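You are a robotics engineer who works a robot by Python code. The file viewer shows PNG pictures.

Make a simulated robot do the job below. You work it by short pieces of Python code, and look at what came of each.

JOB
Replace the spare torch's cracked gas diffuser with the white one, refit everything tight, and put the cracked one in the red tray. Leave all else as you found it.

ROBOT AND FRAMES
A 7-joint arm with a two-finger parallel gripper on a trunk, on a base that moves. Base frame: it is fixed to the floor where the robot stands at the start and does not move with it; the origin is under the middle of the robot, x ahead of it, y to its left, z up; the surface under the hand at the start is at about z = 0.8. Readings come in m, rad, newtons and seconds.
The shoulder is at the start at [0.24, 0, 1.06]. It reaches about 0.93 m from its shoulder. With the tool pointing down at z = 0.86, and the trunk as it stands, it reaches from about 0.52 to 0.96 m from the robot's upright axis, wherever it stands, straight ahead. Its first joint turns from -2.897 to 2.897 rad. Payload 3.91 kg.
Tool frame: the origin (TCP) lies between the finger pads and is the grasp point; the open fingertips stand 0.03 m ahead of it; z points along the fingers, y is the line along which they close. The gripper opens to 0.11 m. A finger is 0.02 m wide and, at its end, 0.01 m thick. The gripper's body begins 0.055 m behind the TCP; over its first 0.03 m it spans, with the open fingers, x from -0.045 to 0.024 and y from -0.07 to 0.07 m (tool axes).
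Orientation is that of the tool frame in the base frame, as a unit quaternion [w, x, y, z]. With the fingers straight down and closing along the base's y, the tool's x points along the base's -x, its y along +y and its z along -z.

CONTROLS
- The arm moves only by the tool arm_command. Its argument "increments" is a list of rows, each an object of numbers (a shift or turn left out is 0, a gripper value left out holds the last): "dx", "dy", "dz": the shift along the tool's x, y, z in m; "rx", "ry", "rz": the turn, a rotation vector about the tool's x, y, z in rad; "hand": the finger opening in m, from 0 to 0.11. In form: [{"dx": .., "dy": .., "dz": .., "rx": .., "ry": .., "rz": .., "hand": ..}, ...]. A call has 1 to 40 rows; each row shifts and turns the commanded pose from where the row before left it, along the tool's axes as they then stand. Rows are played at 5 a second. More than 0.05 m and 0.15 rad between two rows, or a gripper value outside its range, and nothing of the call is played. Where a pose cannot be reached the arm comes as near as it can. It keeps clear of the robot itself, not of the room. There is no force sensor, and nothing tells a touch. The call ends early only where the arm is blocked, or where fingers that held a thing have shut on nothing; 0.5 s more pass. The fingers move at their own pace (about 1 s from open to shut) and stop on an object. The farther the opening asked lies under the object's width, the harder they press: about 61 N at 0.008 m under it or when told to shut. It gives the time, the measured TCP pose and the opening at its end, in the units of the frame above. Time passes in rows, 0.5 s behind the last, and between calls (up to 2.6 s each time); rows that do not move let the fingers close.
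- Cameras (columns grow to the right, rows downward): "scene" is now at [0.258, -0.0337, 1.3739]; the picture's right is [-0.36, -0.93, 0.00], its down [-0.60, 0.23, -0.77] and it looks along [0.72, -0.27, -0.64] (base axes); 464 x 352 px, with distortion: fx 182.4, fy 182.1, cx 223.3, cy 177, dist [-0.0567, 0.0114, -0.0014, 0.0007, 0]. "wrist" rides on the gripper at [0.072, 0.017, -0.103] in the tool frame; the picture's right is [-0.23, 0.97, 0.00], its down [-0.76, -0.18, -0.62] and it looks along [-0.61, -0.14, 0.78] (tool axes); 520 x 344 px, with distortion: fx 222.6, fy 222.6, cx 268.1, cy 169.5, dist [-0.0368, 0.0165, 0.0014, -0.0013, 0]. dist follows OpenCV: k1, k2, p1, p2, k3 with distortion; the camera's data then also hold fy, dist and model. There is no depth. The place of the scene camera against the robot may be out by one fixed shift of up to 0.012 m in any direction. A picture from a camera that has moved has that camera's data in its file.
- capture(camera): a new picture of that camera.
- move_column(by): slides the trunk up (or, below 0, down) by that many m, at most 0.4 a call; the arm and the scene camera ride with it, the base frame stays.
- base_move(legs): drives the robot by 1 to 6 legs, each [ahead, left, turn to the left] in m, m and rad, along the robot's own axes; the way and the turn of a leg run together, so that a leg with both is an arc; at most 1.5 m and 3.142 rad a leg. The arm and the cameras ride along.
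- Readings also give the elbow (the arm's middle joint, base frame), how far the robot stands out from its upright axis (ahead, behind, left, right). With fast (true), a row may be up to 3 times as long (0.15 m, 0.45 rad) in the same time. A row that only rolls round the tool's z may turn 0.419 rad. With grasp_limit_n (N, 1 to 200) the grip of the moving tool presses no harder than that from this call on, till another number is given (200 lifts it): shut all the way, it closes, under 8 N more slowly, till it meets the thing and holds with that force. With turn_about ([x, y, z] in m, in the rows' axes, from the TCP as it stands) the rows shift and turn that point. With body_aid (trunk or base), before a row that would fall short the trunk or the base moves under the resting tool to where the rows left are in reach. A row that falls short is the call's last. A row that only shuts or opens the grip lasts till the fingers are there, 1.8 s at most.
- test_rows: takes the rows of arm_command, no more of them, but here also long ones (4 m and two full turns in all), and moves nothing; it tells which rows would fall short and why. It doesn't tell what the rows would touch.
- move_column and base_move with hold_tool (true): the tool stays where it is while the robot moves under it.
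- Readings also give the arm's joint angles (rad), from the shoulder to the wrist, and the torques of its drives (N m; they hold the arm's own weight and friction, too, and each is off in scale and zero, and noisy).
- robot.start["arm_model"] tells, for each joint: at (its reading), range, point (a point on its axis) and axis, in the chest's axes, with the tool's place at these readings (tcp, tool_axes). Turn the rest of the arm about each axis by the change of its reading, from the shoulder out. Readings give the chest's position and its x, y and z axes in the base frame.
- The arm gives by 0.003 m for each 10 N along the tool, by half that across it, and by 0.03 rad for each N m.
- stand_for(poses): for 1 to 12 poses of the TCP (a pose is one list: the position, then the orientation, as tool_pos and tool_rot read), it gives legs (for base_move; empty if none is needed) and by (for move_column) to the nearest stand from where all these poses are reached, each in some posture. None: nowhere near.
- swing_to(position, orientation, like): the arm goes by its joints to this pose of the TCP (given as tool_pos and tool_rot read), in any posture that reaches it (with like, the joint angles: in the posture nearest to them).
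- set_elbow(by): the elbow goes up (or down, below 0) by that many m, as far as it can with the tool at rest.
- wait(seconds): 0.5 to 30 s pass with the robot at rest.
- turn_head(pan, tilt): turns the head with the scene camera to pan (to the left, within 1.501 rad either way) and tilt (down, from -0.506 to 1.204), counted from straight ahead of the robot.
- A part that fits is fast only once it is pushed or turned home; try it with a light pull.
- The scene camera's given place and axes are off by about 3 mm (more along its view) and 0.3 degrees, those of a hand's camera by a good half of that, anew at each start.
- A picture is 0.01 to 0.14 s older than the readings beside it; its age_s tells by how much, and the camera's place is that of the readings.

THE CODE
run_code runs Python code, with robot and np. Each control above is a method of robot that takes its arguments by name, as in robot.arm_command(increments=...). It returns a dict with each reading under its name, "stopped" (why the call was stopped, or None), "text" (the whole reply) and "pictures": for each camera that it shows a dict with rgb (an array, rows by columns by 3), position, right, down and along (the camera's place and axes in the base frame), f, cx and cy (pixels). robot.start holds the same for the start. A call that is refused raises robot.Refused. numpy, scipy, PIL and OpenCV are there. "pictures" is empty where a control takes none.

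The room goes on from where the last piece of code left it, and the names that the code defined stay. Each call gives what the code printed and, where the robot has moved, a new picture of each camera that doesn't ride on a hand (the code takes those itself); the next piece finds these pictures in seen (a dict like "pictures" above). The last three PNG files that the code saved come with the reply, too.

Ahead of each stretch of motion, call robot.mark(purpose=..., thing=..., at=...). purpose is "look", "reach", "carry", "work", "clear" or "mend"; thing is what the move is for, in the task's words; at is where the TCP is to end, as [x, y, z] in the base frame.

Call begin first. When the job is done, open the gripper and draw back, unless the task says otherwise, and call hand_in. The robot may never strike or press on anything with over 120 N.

Request:
begin()

```text
The code runs in /workdir/runs/start0.
clock: 0.0
tool_pos: [0.5549, 0.0205, 1.1286]
tool_rot: [0.0, -0.001, 1.0, 0.0]
finger_gap: 0.11
joint angles: [-1.229, 1.901, 0.927, 2.107, 0.927, 1.901, 2.042]
joint torques: [-0.17, 10.62, -6.36, -3.38, -0.1, 0.02, 0.01]
elbow: [0.3794, 0.3059, 1.1972]
trunk travel left (down, up): [-0.575, 0.107]
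robot x, y, heading: [-0.001, -0.0006, -0.0]
stands out: [0.604, 0.34, 0.372, 0.34]
chest position: [0.1401, -0.0001, 1.0608]
chest axes: [[1.0, 0.0, 0.0], [0.0, 1.0, 0.0], [0.0, 0.0, 1.0]]
head pan, tilt: [-0.365, 0.698]
at 0 s; pictures: scene
```

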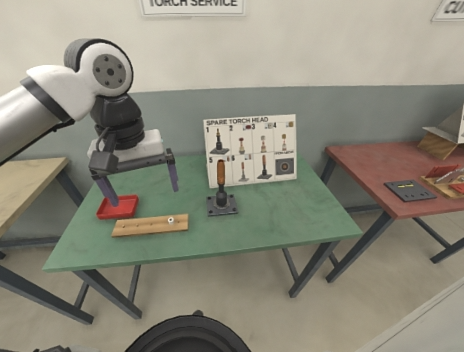

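```python
import cv2, json
from PIL import Image
print({k:(v if k not in('pictures',) else list(v)) for k,v in robot.start.items()})
def save(p,name,scale=3,crop=None):
    im=p['rgb'] if isinstance(p,dict) else p
    if crop: im=im[crop[1]:crop[3],crop[0]:crop[2]]
    im=cv2.resize(np.ascontiguousarray(im),None,fx=scale,fy=scale,interpolation=cv2.INTER_CUBIC)
    Image.fromarray(im).save(name)
s=robot.capture(camera='scene'); w=robot.capture(camera='wrist')
S0=s['pictures']['scene']; W0=w['pictures']['wrist']
print({k:v for k,v in S0.items() if k!='rgb'}); print({k:v for k,v in W0.items() if k!='rgb'})
save(S0,'a.png',6,(80,100,310,250)); save(W0,'b.png',3)
```

```text
{'stopped': None, 'text': 'clock: 0.0\ntool_pos: [0.5549, 0.0205, 1.1286]\ntool_rot: [0.0, -0.001, 1.0, 0.0]\nfinger_gap: 0.11\njoint angles: [-1.229, 1.901, 0.927, 2.107, 0.927, 1.901, 2.042]\njoint torques: [-0.17, 10.62, -6.36, -3.38, -0.1, 0.02, 0.01]\nelbow: [0.3794, 0.3059, 1.1972]\ntrunk travel left (down, up): [-0.575, 0.107]\nrobot x, y, heading: [-0.001, -0.0006, -0.0]\nstands out: [0.604, 0.34, 0.372, 0.34]\nchest position: [0.1401, -0.0001, 1.0608]\nchest axes: [[1.0, 0.0, 0.0], [0.0, 1.0, 0.0], [0.0, 0.0, 1.0]]\nhead pan, tilt: [-0.365, 0.698]', 'clock': 0.0, 'tool_pos': [0.5549, 0.0205, 1.1286], 'tool_rot': [0.0, -0.001, 1.0, 0.0], 'finger_gap': 0.11, 'joint angles': [-1.229, 1.901, 0.927, 2.107, 0.927, 1.901, 2.042], 'joint torques': [-0.17, 10.62, -6.36, -3.38, -0.1, 0.02, 0.01], 'elbow': [0.3794, 0.3059, 1.1972], 'trunk travel left (down, up)': [-0.575, 0.107], 'robot x, y, heading': [-0.001, -0.0006, -0.0], 'stands out': [0.604, 0.34, 0.372, 0.34], 'chest position': [0.1401, -0.0001, 1.0608], 'chest axes': [[1.0, 0.0, 0.0], [0.0, 1.0, 0.0], [0.0, 0.0, 1.0]], 'head pan, tilt': [-0.365, 0.698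], 'pictures': ['scene', 'wrist'], 'arm_model': {'at': [-1.22871, 1.90066, 0.92625, 2.10591, 0.92642, 1.90049, 2.04221], 'range': [[-2.86234, 2.86234], [-1.15192, 2.16421], [-2.56563, 2.56563], [0.03491, 2.56563], [-2.86234, 2.86234], [-2.00713, 2.00713], [-3.00197, 3.00197]], 'point': [[0.1, 0.0, 0.1], [0.1, 0.0, 0.0], [0.1343, 0.0963, 0.035], [0.2385, 0.3049, 0.1366], [0.31, 0.2268, 0.194], [0.4153, 0.0204, 0.2733], [0.4153, 0.0204, 0.2033]], 'axis': [[0.0, 0.0, -1.0], [0.9421, -0.3355, 0.0], [0.3174, 0.8913, 0.3239], [0.6529, 0.0423, -0.7563], [0.4298, -0.8428, 0.3239], [0.8908, 0.4543, 0.0002], [0.0002, 0.0, -1.0]], 'slides': [False, False, False, False, False, False, False], 'tcp': [0.4153, 0.0204, 0.0683], 'tool_axes': [[-1.0, -0.0002, -0.0002], [-0.0002, 1.0, 0.0], [0.0002, 0.0, -1.0]]}}
{'position': array([ 0.258 , -0.0337,  1.3739]), 'right': array([-0.3573, -0.934 ,  0.    ]), 'down': array([-0.6004,  0.2297, -0.766 ]), 'along': array([ 0.7154, -0.2736, -0.6429]), 'f': 182.4, 'cx': 223.3, 'cy': 177.0, 'fy': 182.1, 'dist': array([-0.0567,  0.0114, -0.0014,  0.0007,  0.    ]), 'model': 'radial', 'age_s': 0.04}
{'position': array([0.4822, 0.0375, 1.2312]), 'right': array([0.2278, 0.9737, 0.0013]), 'down': array([ 0.7612, -0.1789,  0.6233]), 'along': array([ 0.6071, -0.141 , -0.782 ]), 'f': 222.6, 'cx': 268.1, 'cy': 169.5, 'fy': 222.6, 'dist': array([-0.0368,  0.0165,  0.0014, -0.0013,  0.    ]), 'model': 'radial', 'age_s': 0.032}
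at 0 s; pictures: a.png, b.png
```

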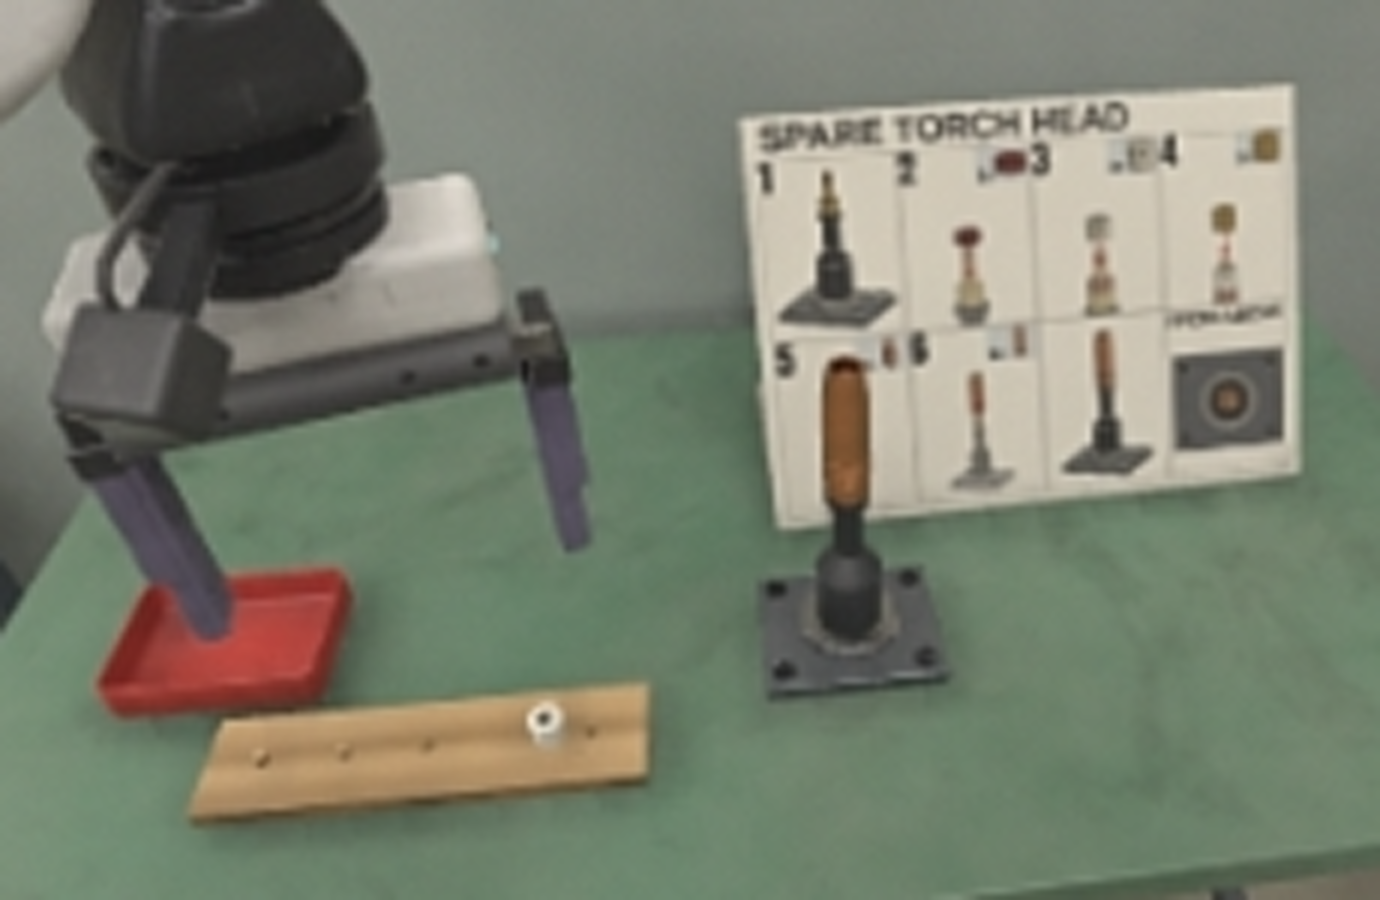

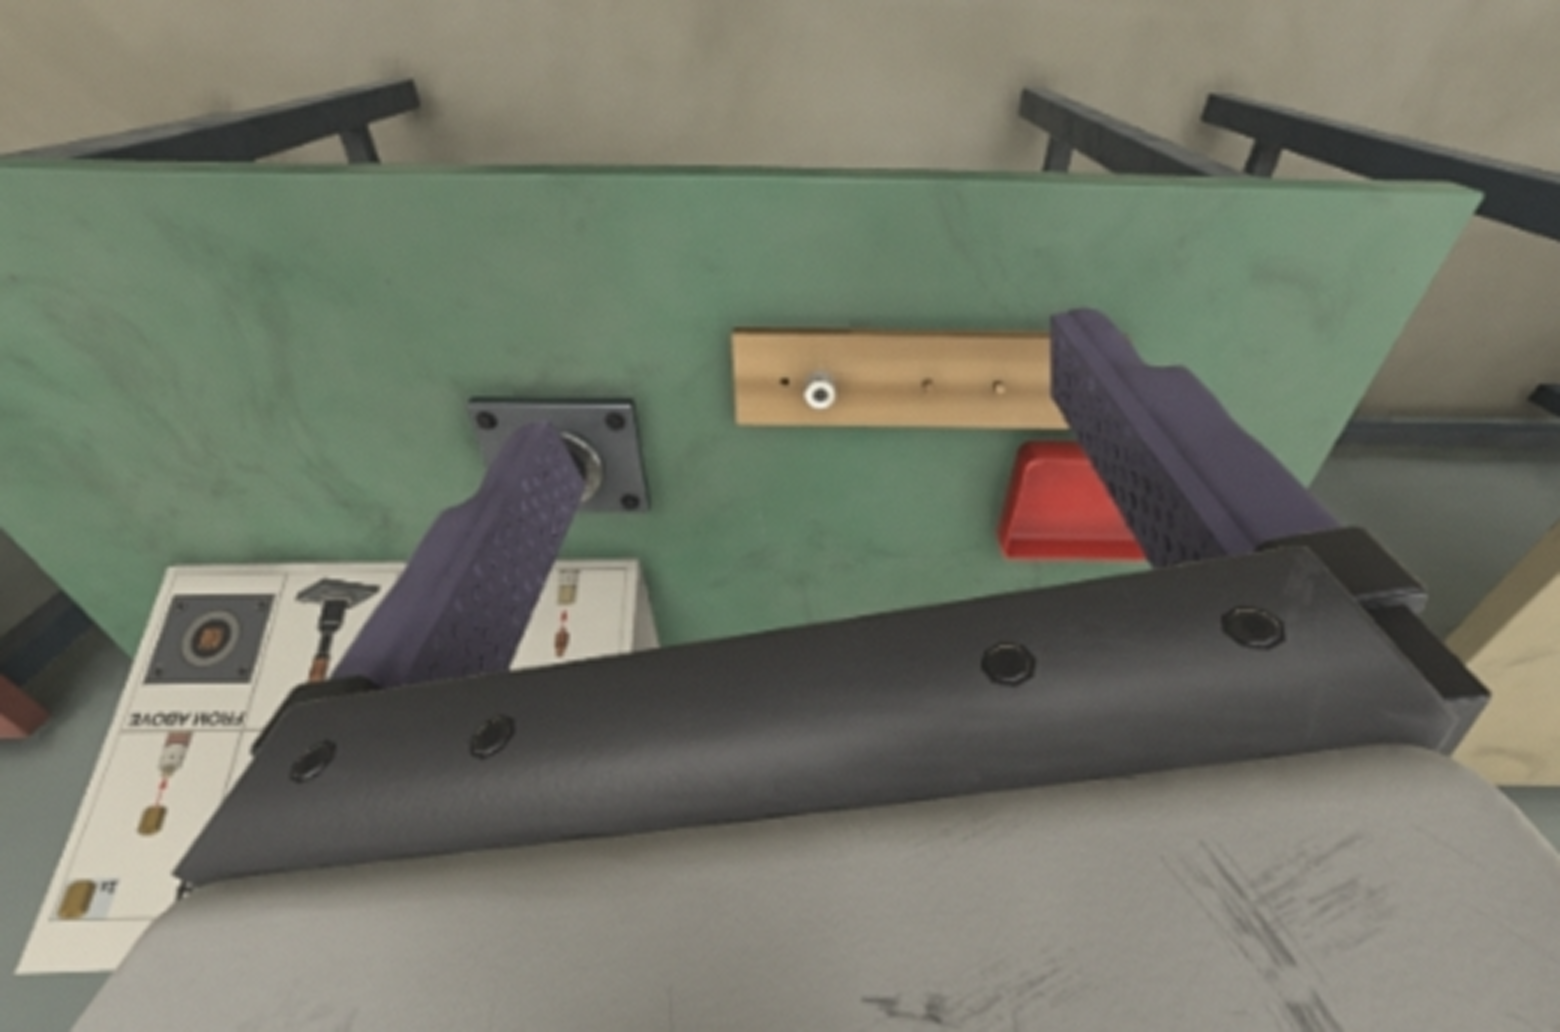

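```python
def cap(cam,n=6):
    ps=[robot.capture(camera=cam)['pictures'][cam] for i in range(n)]
    p=dict(ps[-1]); p['rgb']=np.mean([q['rgb'].astype(float) for q in ps],0).round().astype(np.uint8); return p
def K(p): return np.array([[p['f'],0,p['cx']],[0,p.get('fy',p['f']),p['cy']],[0,0,1.]])
def Rc(p): return np.array([p['right'],p['down'],p['along']]).T
def ray(p,u,v):
    x=cv2.undistortPoints(np.array([[[u,v]]],float),K(p),np.array(p['dist']))[0,0]
    d=Rc(p)@np.array([x[0],x[1],1]); return np.array(p['position']),d/np.linalg.norm(d)
def onz(p,u,v,z):
    o,d=ray(p,u,v); return o+d*(z-o[2])/d[2]
def proj(p,X):
    X=np.atleast_2d(np.array(X,float)); c=(X-p['position'])@Rc(p)
    return cv2.projectPoints(c,np.zeros(3),np.zeros(3),K(p),np.array(p['dist']))[0][:,0]
def tri(obs):
    A=np.zeros((3,3));b=np.zeros(3);rs=[ray(*o) for o in obs]
    for o,d in rs:
        M=np.eye(3)-np.outer(d,d);A+=M;b+=M@o
    X=np.linalg.solve(A,b)
    return X,[round(float(np.linalg.norm(np.cross(X-o,d))),4) for o,d in rs]
def px(x,y,scale,crop=(0,0)): return ((x+.5)/scale-.5+crop[0],(y+.5)/scale-.5+crop[1])
np.set_printoptions(precision=4,suppress=True)
S0=cap('scene',12);W0=cap('wrist',8)
for n,a,b in [('white',(545,718),(820,394)),('hole',(590,733),(784,381)),('peg1',(427,744),(927,385)),('peg2',(343,750),(999,387)),('boardFR',(648,778),(733,331)),('boardBR',(648,684),(737,423)),('bolt FL',(785,669),(615,420)),('boltFR',(927,656),(486,419)),('boltBL',(775,588),(630,501))]:
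    print(n,tri([(S0,*px(*a,6,(80,100))),(W0,*px(*b,3))]))
save(S0,'a.png',12,(198,108,302,222))
save(W0['rgb'][::-1,::-1],'b.png',6,(290,10,520,170))
```

```text
white (array([0.6836, 0.0001, 0.8583]), [0.0003, 0.0003])
hole (array([ 0.6789, -0.0223,  0.8397]), [0.0001, 0.0001])
peg1 (array([0.6986, 0.068 , 0.8469]), [0.0003, 0.0003])
peg2 (array([0.7083, 0.1132, 0.8503]), [0.0009, 0.0009])
boardFR (array([ 0.6426, -0.0473,  0.8299]), [0.0009, 0.0009])
boardBR (array([ 0.7039, -0.0622,  0.8378]), [0.0007, 0.0007])
bolt FL (array([ 0.6837, -0.1439,  0.8378]), [0.0023, 0.0023])
boltFR (array([ 0.6636, -0.2319,  0.835 ]), [0.0023, 0.0023])
boltBL (array([ 0.7489, -0.1586,  0.8417]), [0.0019, 0.0019])
at 0 s; pictures: a.png, b.png
```

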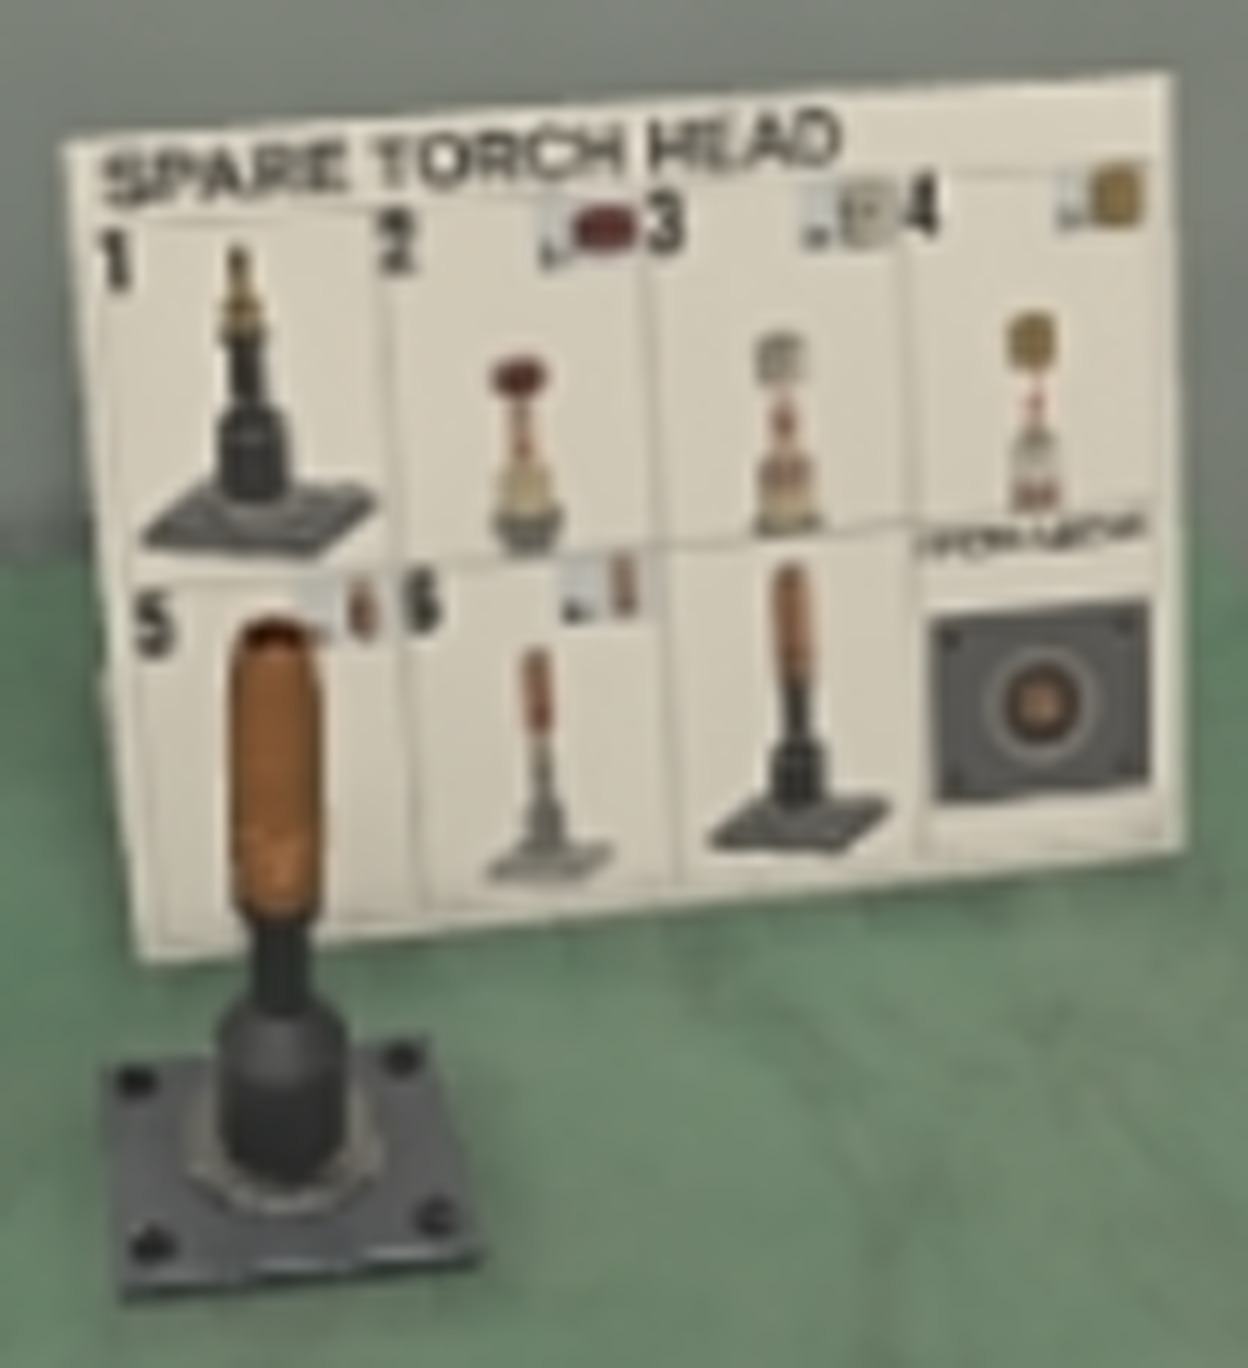

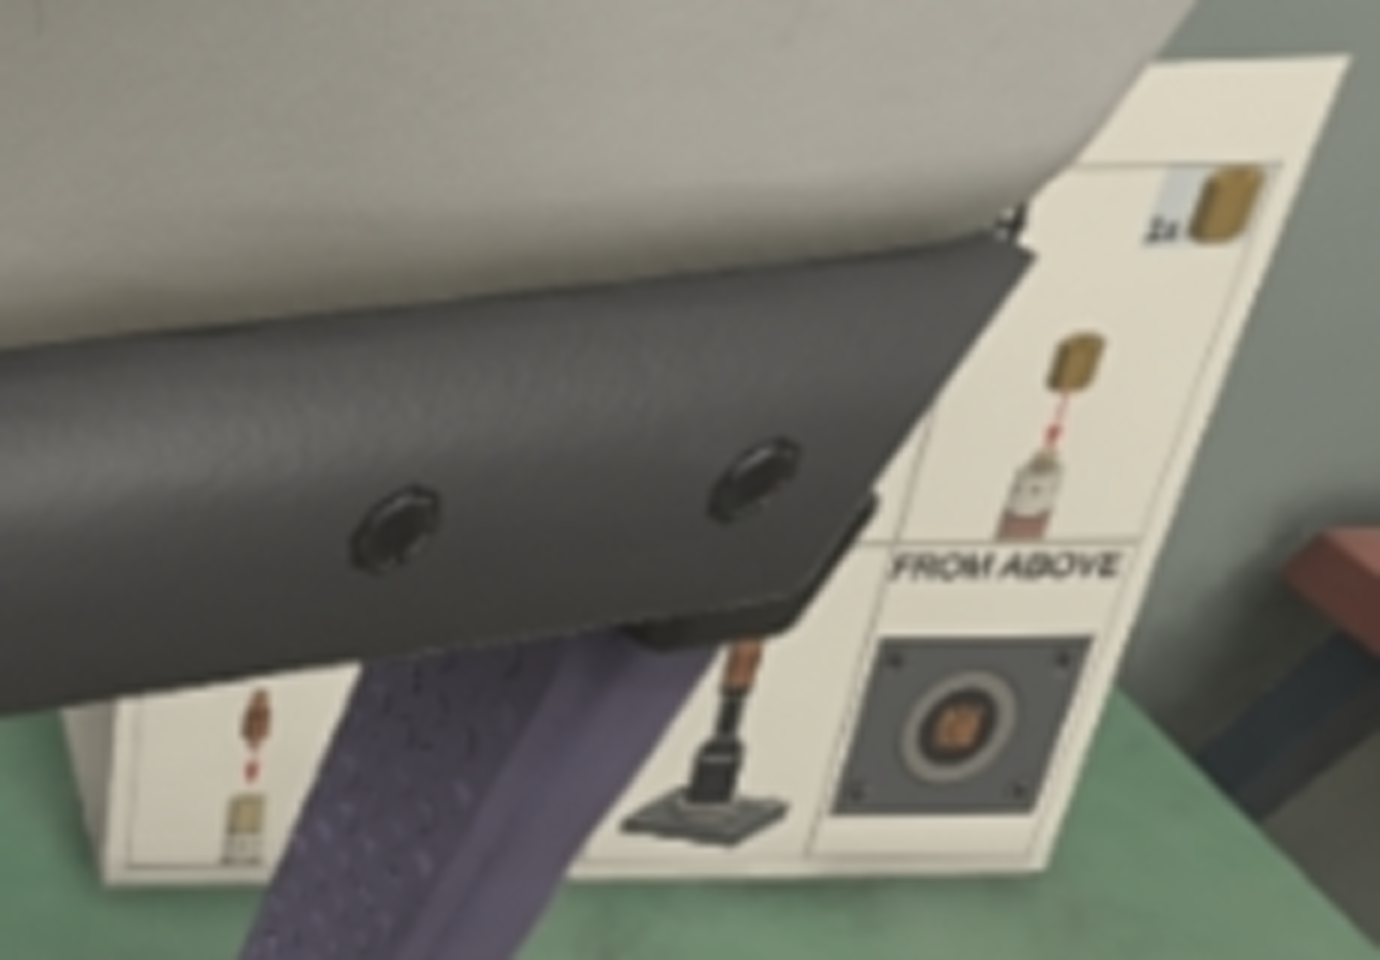

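```python
def onaxis(p,u,v,xy):
    o,d=ray(p,u,v); t=(np.array(xy)-o[:2])@d[:2]/(d[:2]@d[:2]); return o+t*d
T=np.array([0.706,-0.195])
for n,a in [('top',(274,634)),('nozbot front',(279,920)),('L',(230,770)),('R',(323,770)),('base',(287,1150))]:
    print(n,onaxis(S0,*px(*a,12,(198,108)),T))
for n,a in [('cardBL',(140,965)),('cardBR',(1185,852))]:
    print(n,onz(S0,*px(*a,12,(198,108)),0.826))
print(tri([(S0,*px(1172,72,12,(198,108))),(W0,*px(17,974,3))]))
print(tri([(S0,*px(1185,852,12,(198,108))),(W0,*px(168,566,3))]))
print(tri([(S0,*px(140,965,12,(198,108))),(W0,*px(637,560,3))]))
for a in [(100,685),(325,680),(348,570),(150,580)]: print('tray',onz(S0,*px(*a,6,(80,100)),0.85))
print('peg3',onz(S0,*px(261,756,6,(80,100)),0.85))
save(W0,'b.png',10,(235,100,375,155)); save(S0,'a.png',12,(90,185,200,245))
```

```text
top [ 0.706  -0.1951  1.0431]
nozbot front [ 0.7058 -0.1955  0.9411]
L [ 0.7099 -0.1831  0.9978]
R [ 0.7012 -0.2073  0.9974]
base [ 0.7052 -0.1971  0.8402]
cardBL [ 0.8201 -0.1828  0.826 ]
cardBR [ 0.7354 -0.5806  0.826 ]
(array([ 0.8833, -0.6156,  1.0733]), [0.0033, 0.0033])
(array([ 0.7375, -0.5837,  0.8208]), [0.002, 0.002])
(array([ 0.8133, -0.1808,  0.8315]), [0.0009, 0.0009])
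tray [0.8105 0.2569 0.85  ]
tray [0.7663 0.1235 0.85  ]
tray [0.8611 0.1079 0.85  ]
tray [0.8988 0.2368 0.85  ]
peg3 [0.7203 0.1594 0.85  ]
at 0 s; pictures: b.png, a.png
```

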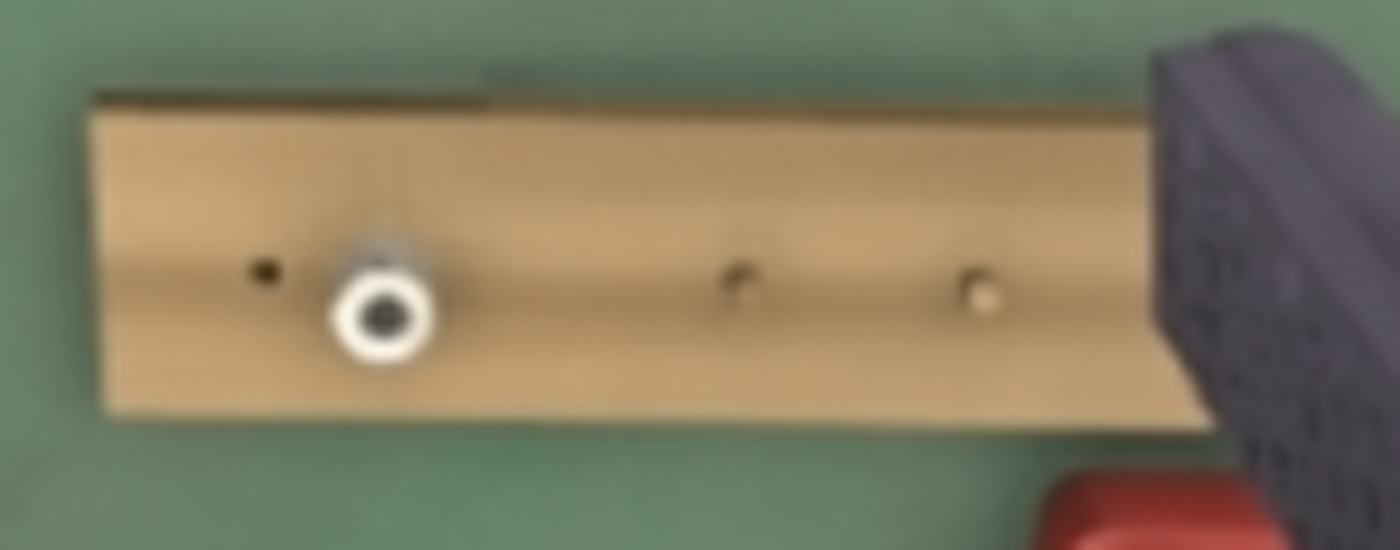

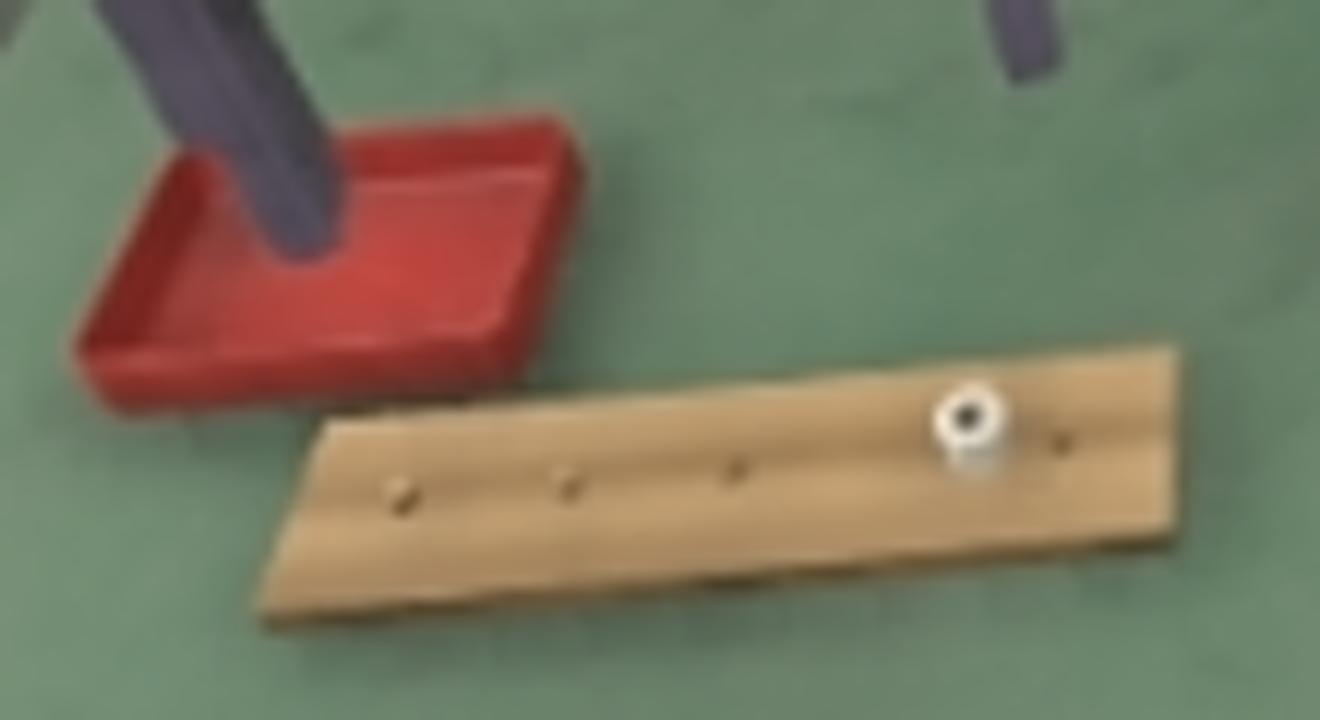

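```python
from scipy.spatial.transform import Rotation as Rot
R0=np.diag([-1.,1,-1])
def RY(yaw): return Rot.from_euler('z',yaw).as_matrix()@R0
def q2R(q): return Rot.from_quat([q[1],q[2],q[3],q[0]]).as_matrix()
def yaw_of(R,near=0):
    M=R@R0; y=np.arctan2(M[1,0]-M[0,1],M[0,0]+M[1,1]); return y+2*np.pi*round((near-y)/(2*np.pi))
C={'p':np.array([0.555,0.0205,1.1287]),'yaw':0.0,'hand':0.11}
LOG=[]
def mkrows(pts):
    rows=[];p=C['p'].copy();y=C['yaw']
    for (pp,yy,hh) in pts:
        d=RY(y).T@(np.array(pp)-p)
        r={}
        for k,v in zip(('dx','dy','dz'),d):
            if abs(v)>1e-9: r[k]=float(v)
        if abs(yy-y)>1e-9: r['rz']=float(-(yy-y))
        if hh is not None: r['hand']=float(hh)
        if not r: r={'dz':0.0}
        rows.append(r);p=np.array(pp,float);y=yy
    return rows,p,y
def rep(r):
    R=q2R(r['tool_rot']);y=yaw_of(R,C['yaw'])
    print('t',r['clock'],'pos',r['tool_pos'],'err mm',((np.array(r['tool_pos'])-C['p'])*1000).round(1),'yaw %.3f (err %.3f)'%(y,y-C['yaw']),'tilt',R[:2,2].round(3),'gap',r['finger_gap'],'stop',r['stopped'])
    print('   q',r['joint angles'],'tau',r['joint torques'],'chest z',r['chest position'][2])
def play(pts,**kw):
    global last
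    rows,p,y=mkrows(pts)
    r=robot.arm_command(increments=rows,**kw)
    C['p']=p;C['yaw']=y
    for q in pts:
        if q[2] is not None: C['hand']=q[2]
    last=r;LOG.append((dict(C),{k:v for k,v in r.items() if k!='pictures'}));rep(r)
    if r['stopped']: print(r['text'])
    return r
def path(way,yaw=None,hand=None,v=0.035,w=0.13,blend=0.02,hand_at=0.0,yaw_span=(0,1)):
    """smooth path through way points (corners rounded), eased at both ends"""
    P=[C['p'].copy()]+[np.array(q,float) for q in way]
    D=[P[0]]
    for i in range(1,len(P)-1):
        a,b,c=P[i-1],P[i],P[i+1]
        la,lc=np.linalg.norm(a-b),np.linalg.norm(c-b)
        r=min(blend,la*.5,lc*.5); s=b+(a-b)/la*r; e=b+(c-b)/lc*r
        for t in np.linspace(0,1,12): D.append((1-t)**2*s+2*t*(1-t)*b+t*t*e)
    D.append(P[-1]);D=np.array(D)
    s=np.r_[0,np.cumsum(np.linalg.norm(np.diff(D,axis=0),axis=1))];L=s[-1]
    y0=C['yaw'];y1=y0 if yaw is None else yaw
    n=int(max(2,np.ceil(1.34*L/v),np.ceil(1.34*abs(y1-y0)/w/(yaw_span[1]-yaw_span[0]))))
    def ease(t,a=.25):
        k=1/(1-a)
        return k*t*t/(2*a) if t<a else (1-k*(1-t)**2/(2*a) if t>1-a else k*(t-a/2))
    pts=[]
    for i in range(1,n+1):
        u=ease(i/n);p=np.array([np.interp(u*L,s,D[:,k]) for k in range(3)]) if L>0 else D[-1]
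        uy=np.clip((u-yaw_span[0])/(yaw_span[1]-yaw_span[0]),0,1)
        pts.append((p,y0+(y1-y0)*uy,hand if (hand is not None and u>=hand_at) else None))
    return pts
def wcap(n=6):
    p=cap('wrist',n);p['tp']=np.array(last['tool_pos']);p['tR']=q2R(last['tool_rot']);p['C']=dict(C);p['gap']=last['finger_gap'];return p
pts=path([[0.706,-0.195,1.10]],yaw=0,hand=0.06)
print(robot.test_rows(increments=mkrows(pts)[0])['text'])
robot.mark(purpose='reach',thing='nozzle of the spare torch',at=[0.706,-0.195,1.10])
r=play(pts); print(r['text'],list(r['pictures']))
W1=wcap();save(W1,'b.png',3)
```

```text
every row is in reach
t 2.7 pos [0.7077, -0.195, 1.0995] err mm [ 1.7  0.  -0.5] yaw 0.002 (err 0.002) tilt [-0.     0.002] gap 0.0604 stop None
   q [-0.473, 2.019, 1.368, 1.557, 1.117, 1.761, 1.967] tau [-0.5, 14.08, -8.08, -2.19, -0.11, 0.0, 0.03] chest z 1.0604
clock: 2.7
tool_pos: [0.7077, -0.195, 1.0995]
tool_rot: [0.0, -0.001, 1.0, 0.001]
finger_gap: 0.0604
joint angles: [-0.473, 2.019, 1.368, 1.557, 1.117, 1.761, 1.967]
joint torques: [-0.5, 14.08, -8.08, -2.19, -0.11, 0.0, 0.03]
elbow: [0.5377, 0.117, 1.2225]
joints allow a turn about the tool's z of: [1.047, -4.887]
trunk travel left (down, up): [-0.575, 0.107]
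robot x, y, heading: [-0.001, -0.0006, -0.0]
stands out: [0.754, 0.34, 0.34, 0.34]
chest position: [0.1401, -0.0001, 1.0604]
chest axes: [[1.0, 0.0, 0.0], [0.0, 1.0, 0.0001], [0.0, -0.0001, 1.0]]
head pan, tilt: [-0.365, 0.698] []
at 3 s; pictures: scene, b.png
```

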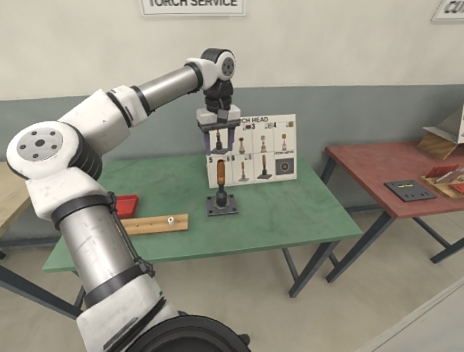

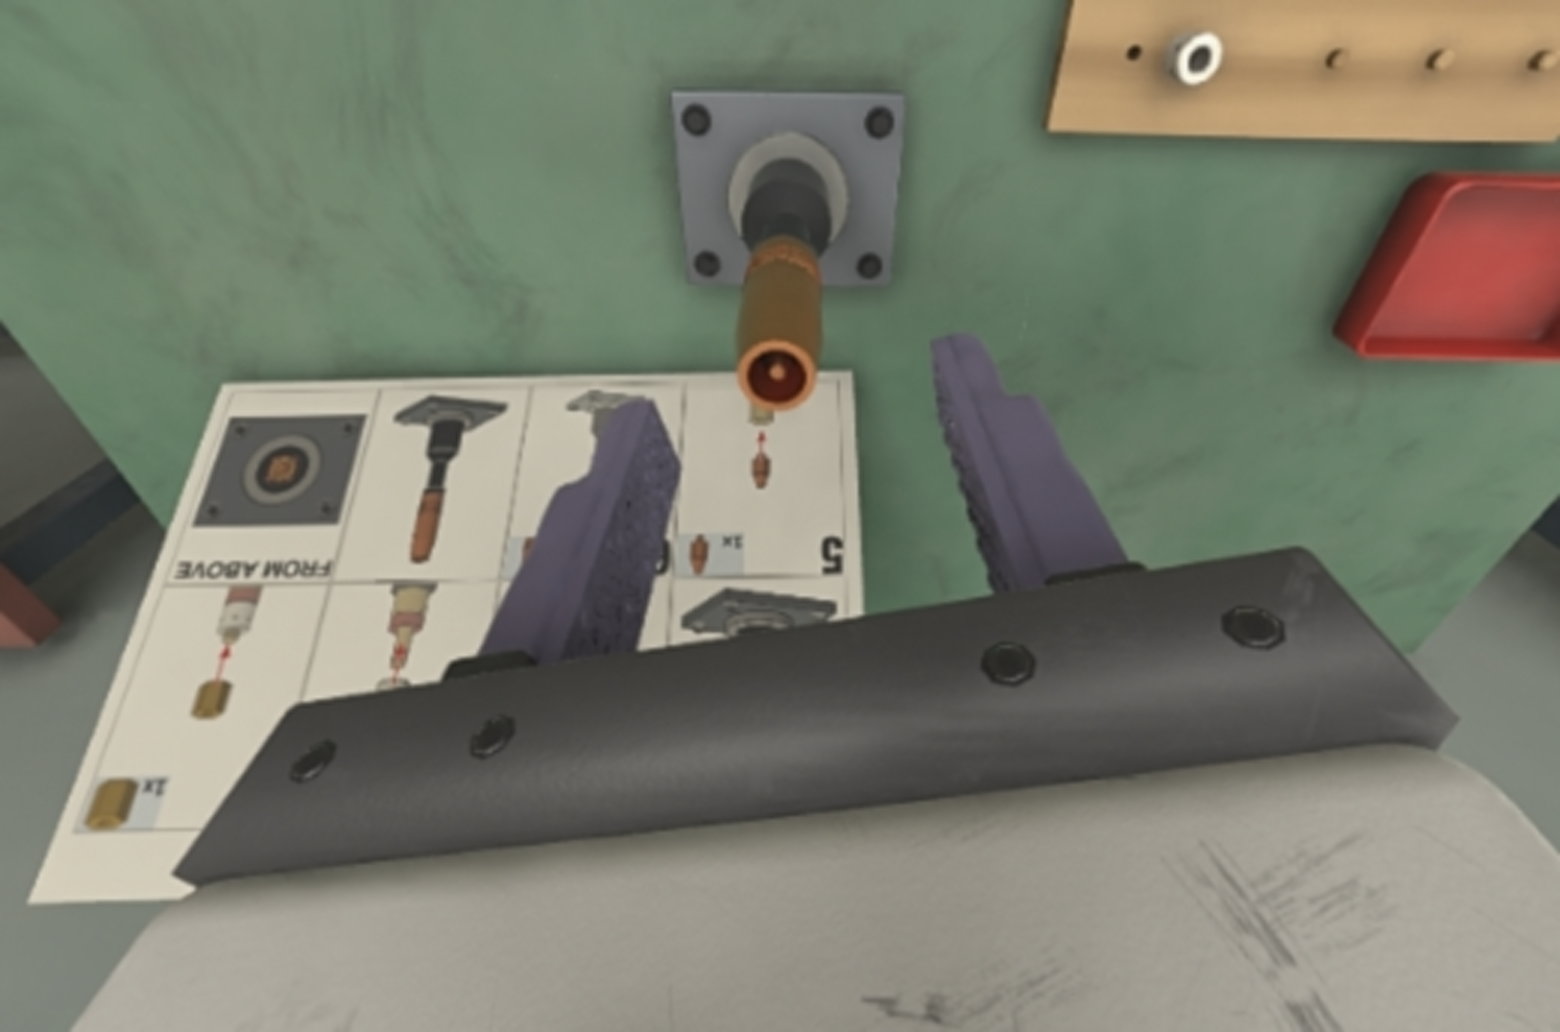

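```python
print(W1['position'],W1['along'])
for n,a,b in [('white',(1199,58),(820,394)),('hole',(1134,52),(784,381)),('peg1',(1340,59),(928,387)),('peg2',(1444,59),(1000,389)),('boardBR',(1048,130),(737,423)),('bolt FL',(879,122),(615,420)),('boltFR',(696,119),(486,419)),('boltBL',(869,265),(630,501))]:
    print(n,tri([(W1,*px(*a,3)),(W0,*px(*b,3))]))
print(tri([(W1,*px(777,375,3)),(S0,*px(274,634,12,(198,108)))]))
for z in (0.835,0.84):
    B=[onz(W1,*px(*a,3),z) for a in [(879,122),(696,119),(869,265),(707,263)]];print(np.array(B),np.mean(B,0))
for z in (1.035,1.04,1.045): print(onz(W1,*px(777,375,3),z))
save(W1,'a.png',10,(215,20,310,145)); save(W1,'b.png',10,(360,0,520,50))
save(W1['rgb'][::-1,::-1],'c.png',6,(225,40,520,230))
```

```text
[ 0.6338 -0.1788  1.2035] [ 0.6069 -0.1399 -0.7824]
white (array([ 0.6999, -0.0024,  0.8284]), [0.0004, 0.0004])
hole (array([ 0.6933, -0.0263,  0.8117]), [0.0004, 0.0004])
peg1 (array([0.7177, 0.0707, 0.817 ]), [0.0003, 0.0003])
peg2 (array([0.7292, 0.1191, 0.8185]), [0.0001, 0.0001])
boardBR (array([ 0.7191, -0.0681,  0.8109]), [0.0006, 0.0006])
bolt FL (array([ 0.6961, -0.154 ,  0.8108]), [0.0006, 0.0006])
boltFR (array([ 0.6735, -0.2461,  0.8101]), [0.0006, 0.0006])
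boltBL (array([ 0.7679, -0.1717,  0.8119]), [0.0005, 0.0005])
(array([ 0.7182, -0.203 ,  1.0332]), [0.0033, 0.0033])
[[ 0.6927 -0.1552  0.835 ]
 [ 0.6715 -0.2415  0.835 ]
 [ 0.7604 -0.1718  0.835 ]
 [ 0.7393 -0.2581  0.835 ]] [ 0.716  -0.2066  0.835 ]
[[ 0.6919 -0.1555  0.84  ]
 [ 0.6709 -0.2406  0.84  ]
 [ 0.7587 -0.1719  0.84  ]
 [ 0.7379 -0.257   0.84  ]] [ 0.7149 -0.2063  0.84  ]
[ 0.7161 -0.2058  1.035 ]
[ 0.7136 -0.205   1.04  ]
[ 0.7112 -0.2042  1.045 ]
at 3 s; pictures: a.png, b.png, c.png
```

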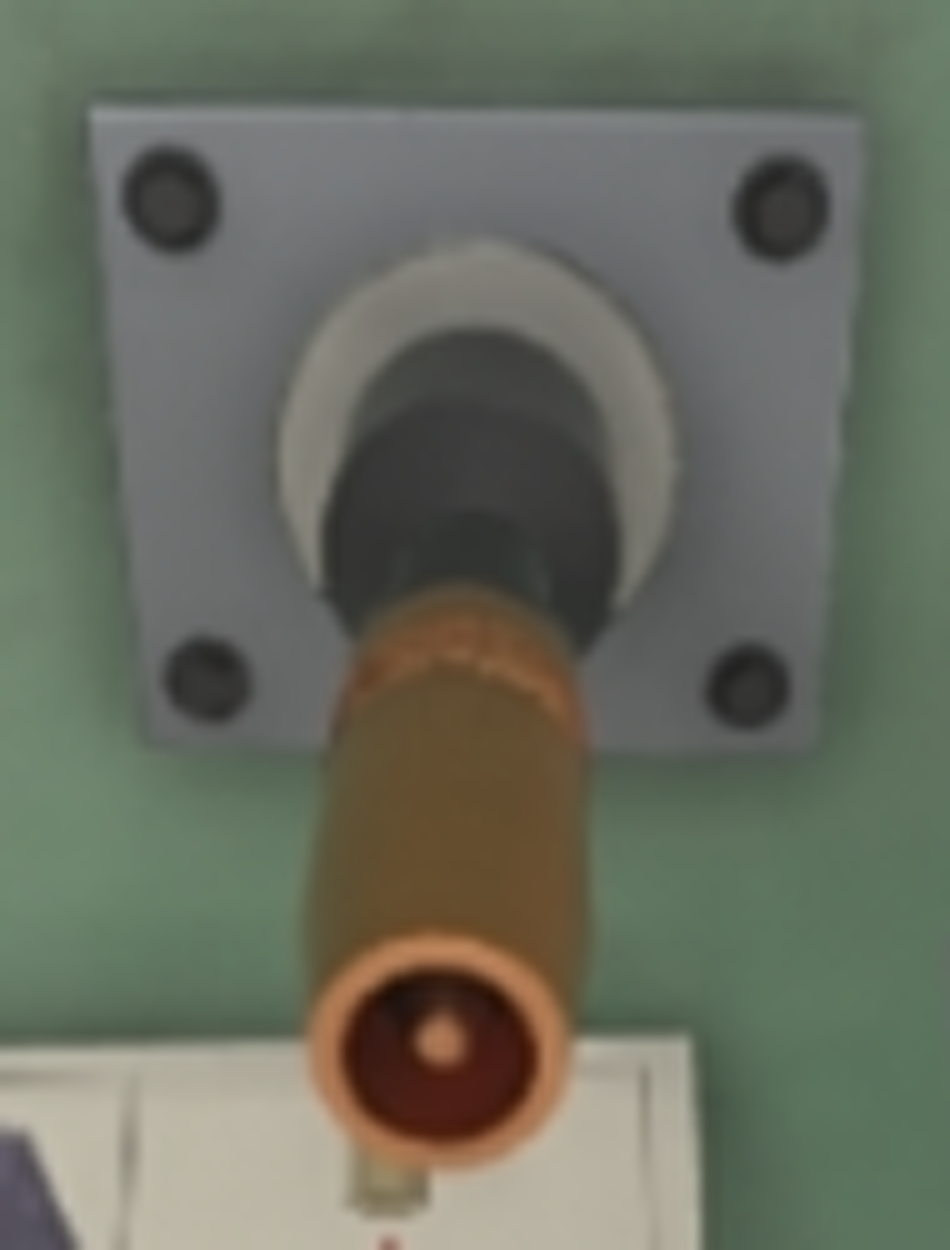

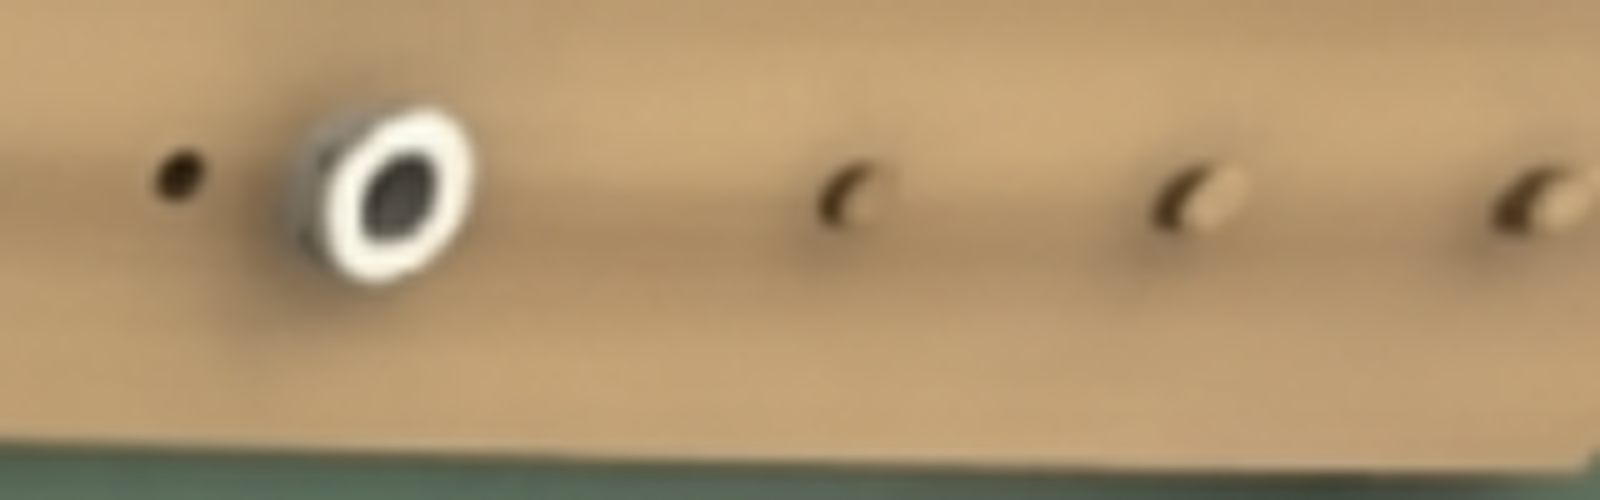

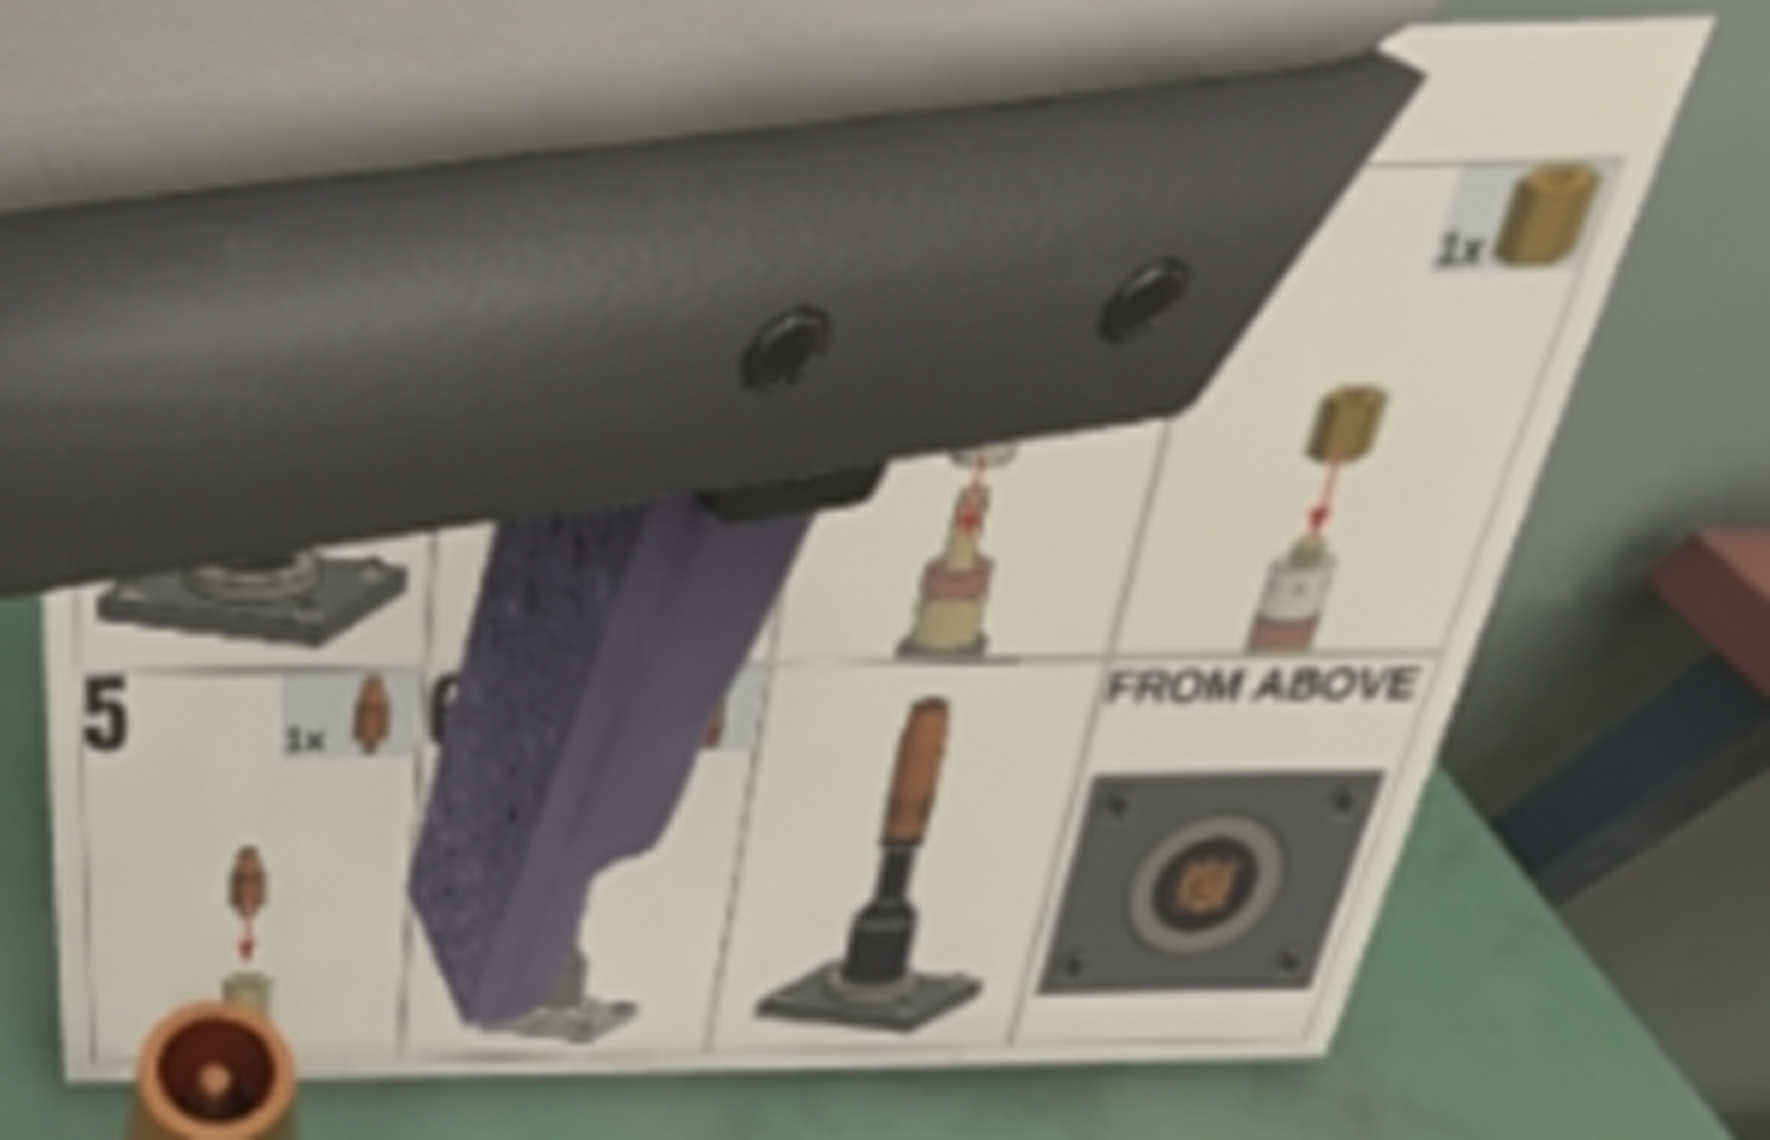

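```python
B=[onz(W1,*px(*a,10,(215,20)),0.811) for a in [(171,201),(781,209),(208,680),(748,687)]];print(np.array(B),np.mean(B,0))
T=np.mean(B,0)[:2]; print(onaxis(W1,*px(441,1051,10,(215,20)),T))
robot.mark(purpose='reach',thing='nozzle of the spare torch',at=[T[0],T[1],1.008])
r=play(path([[T[0],T[1],1.07],[T[0],T[1],1.008]],hand=0.045,v=0.025))
W2=wcap();save(W2,'b.png',3)
print(proj(W2,[[T[0],T[1],z] for z in (0.81,0.94,1.025)])*3+1)
```

```text
[[ 0.6743 -0.2457  0.811 ]
 [ 0.6967 -0.1537  0.811 ]
 [ 0.7465 -0.2633  0.811 ]
 [ 0.7691 -0.1714  0.811 ]] [ 0.7217 -0.2085  0.811 ]
[ 0.7219 -0.2077  1.023 ]
t 4.3 pos [0.7207, -0.2064, 1.0074] err mm [-1.   2.1 -0.6] yaw 0.002 (err 0.002) tilt [-0.     0.002] gap 0.0452 stop None
   q [-0.449, 1.911, 1.501, 1.627, 1.227, 1.62, 1.943] tau [-0.03, 14.67, -8.63, -1.88, -0.09, 0.01, 0.03] chest z 1.0615
[[801.3715 204.0686]
 [800.3548 329.3587]
 [798.5726 536.0371]]
at 4 s; pictures: scene, b.png
```

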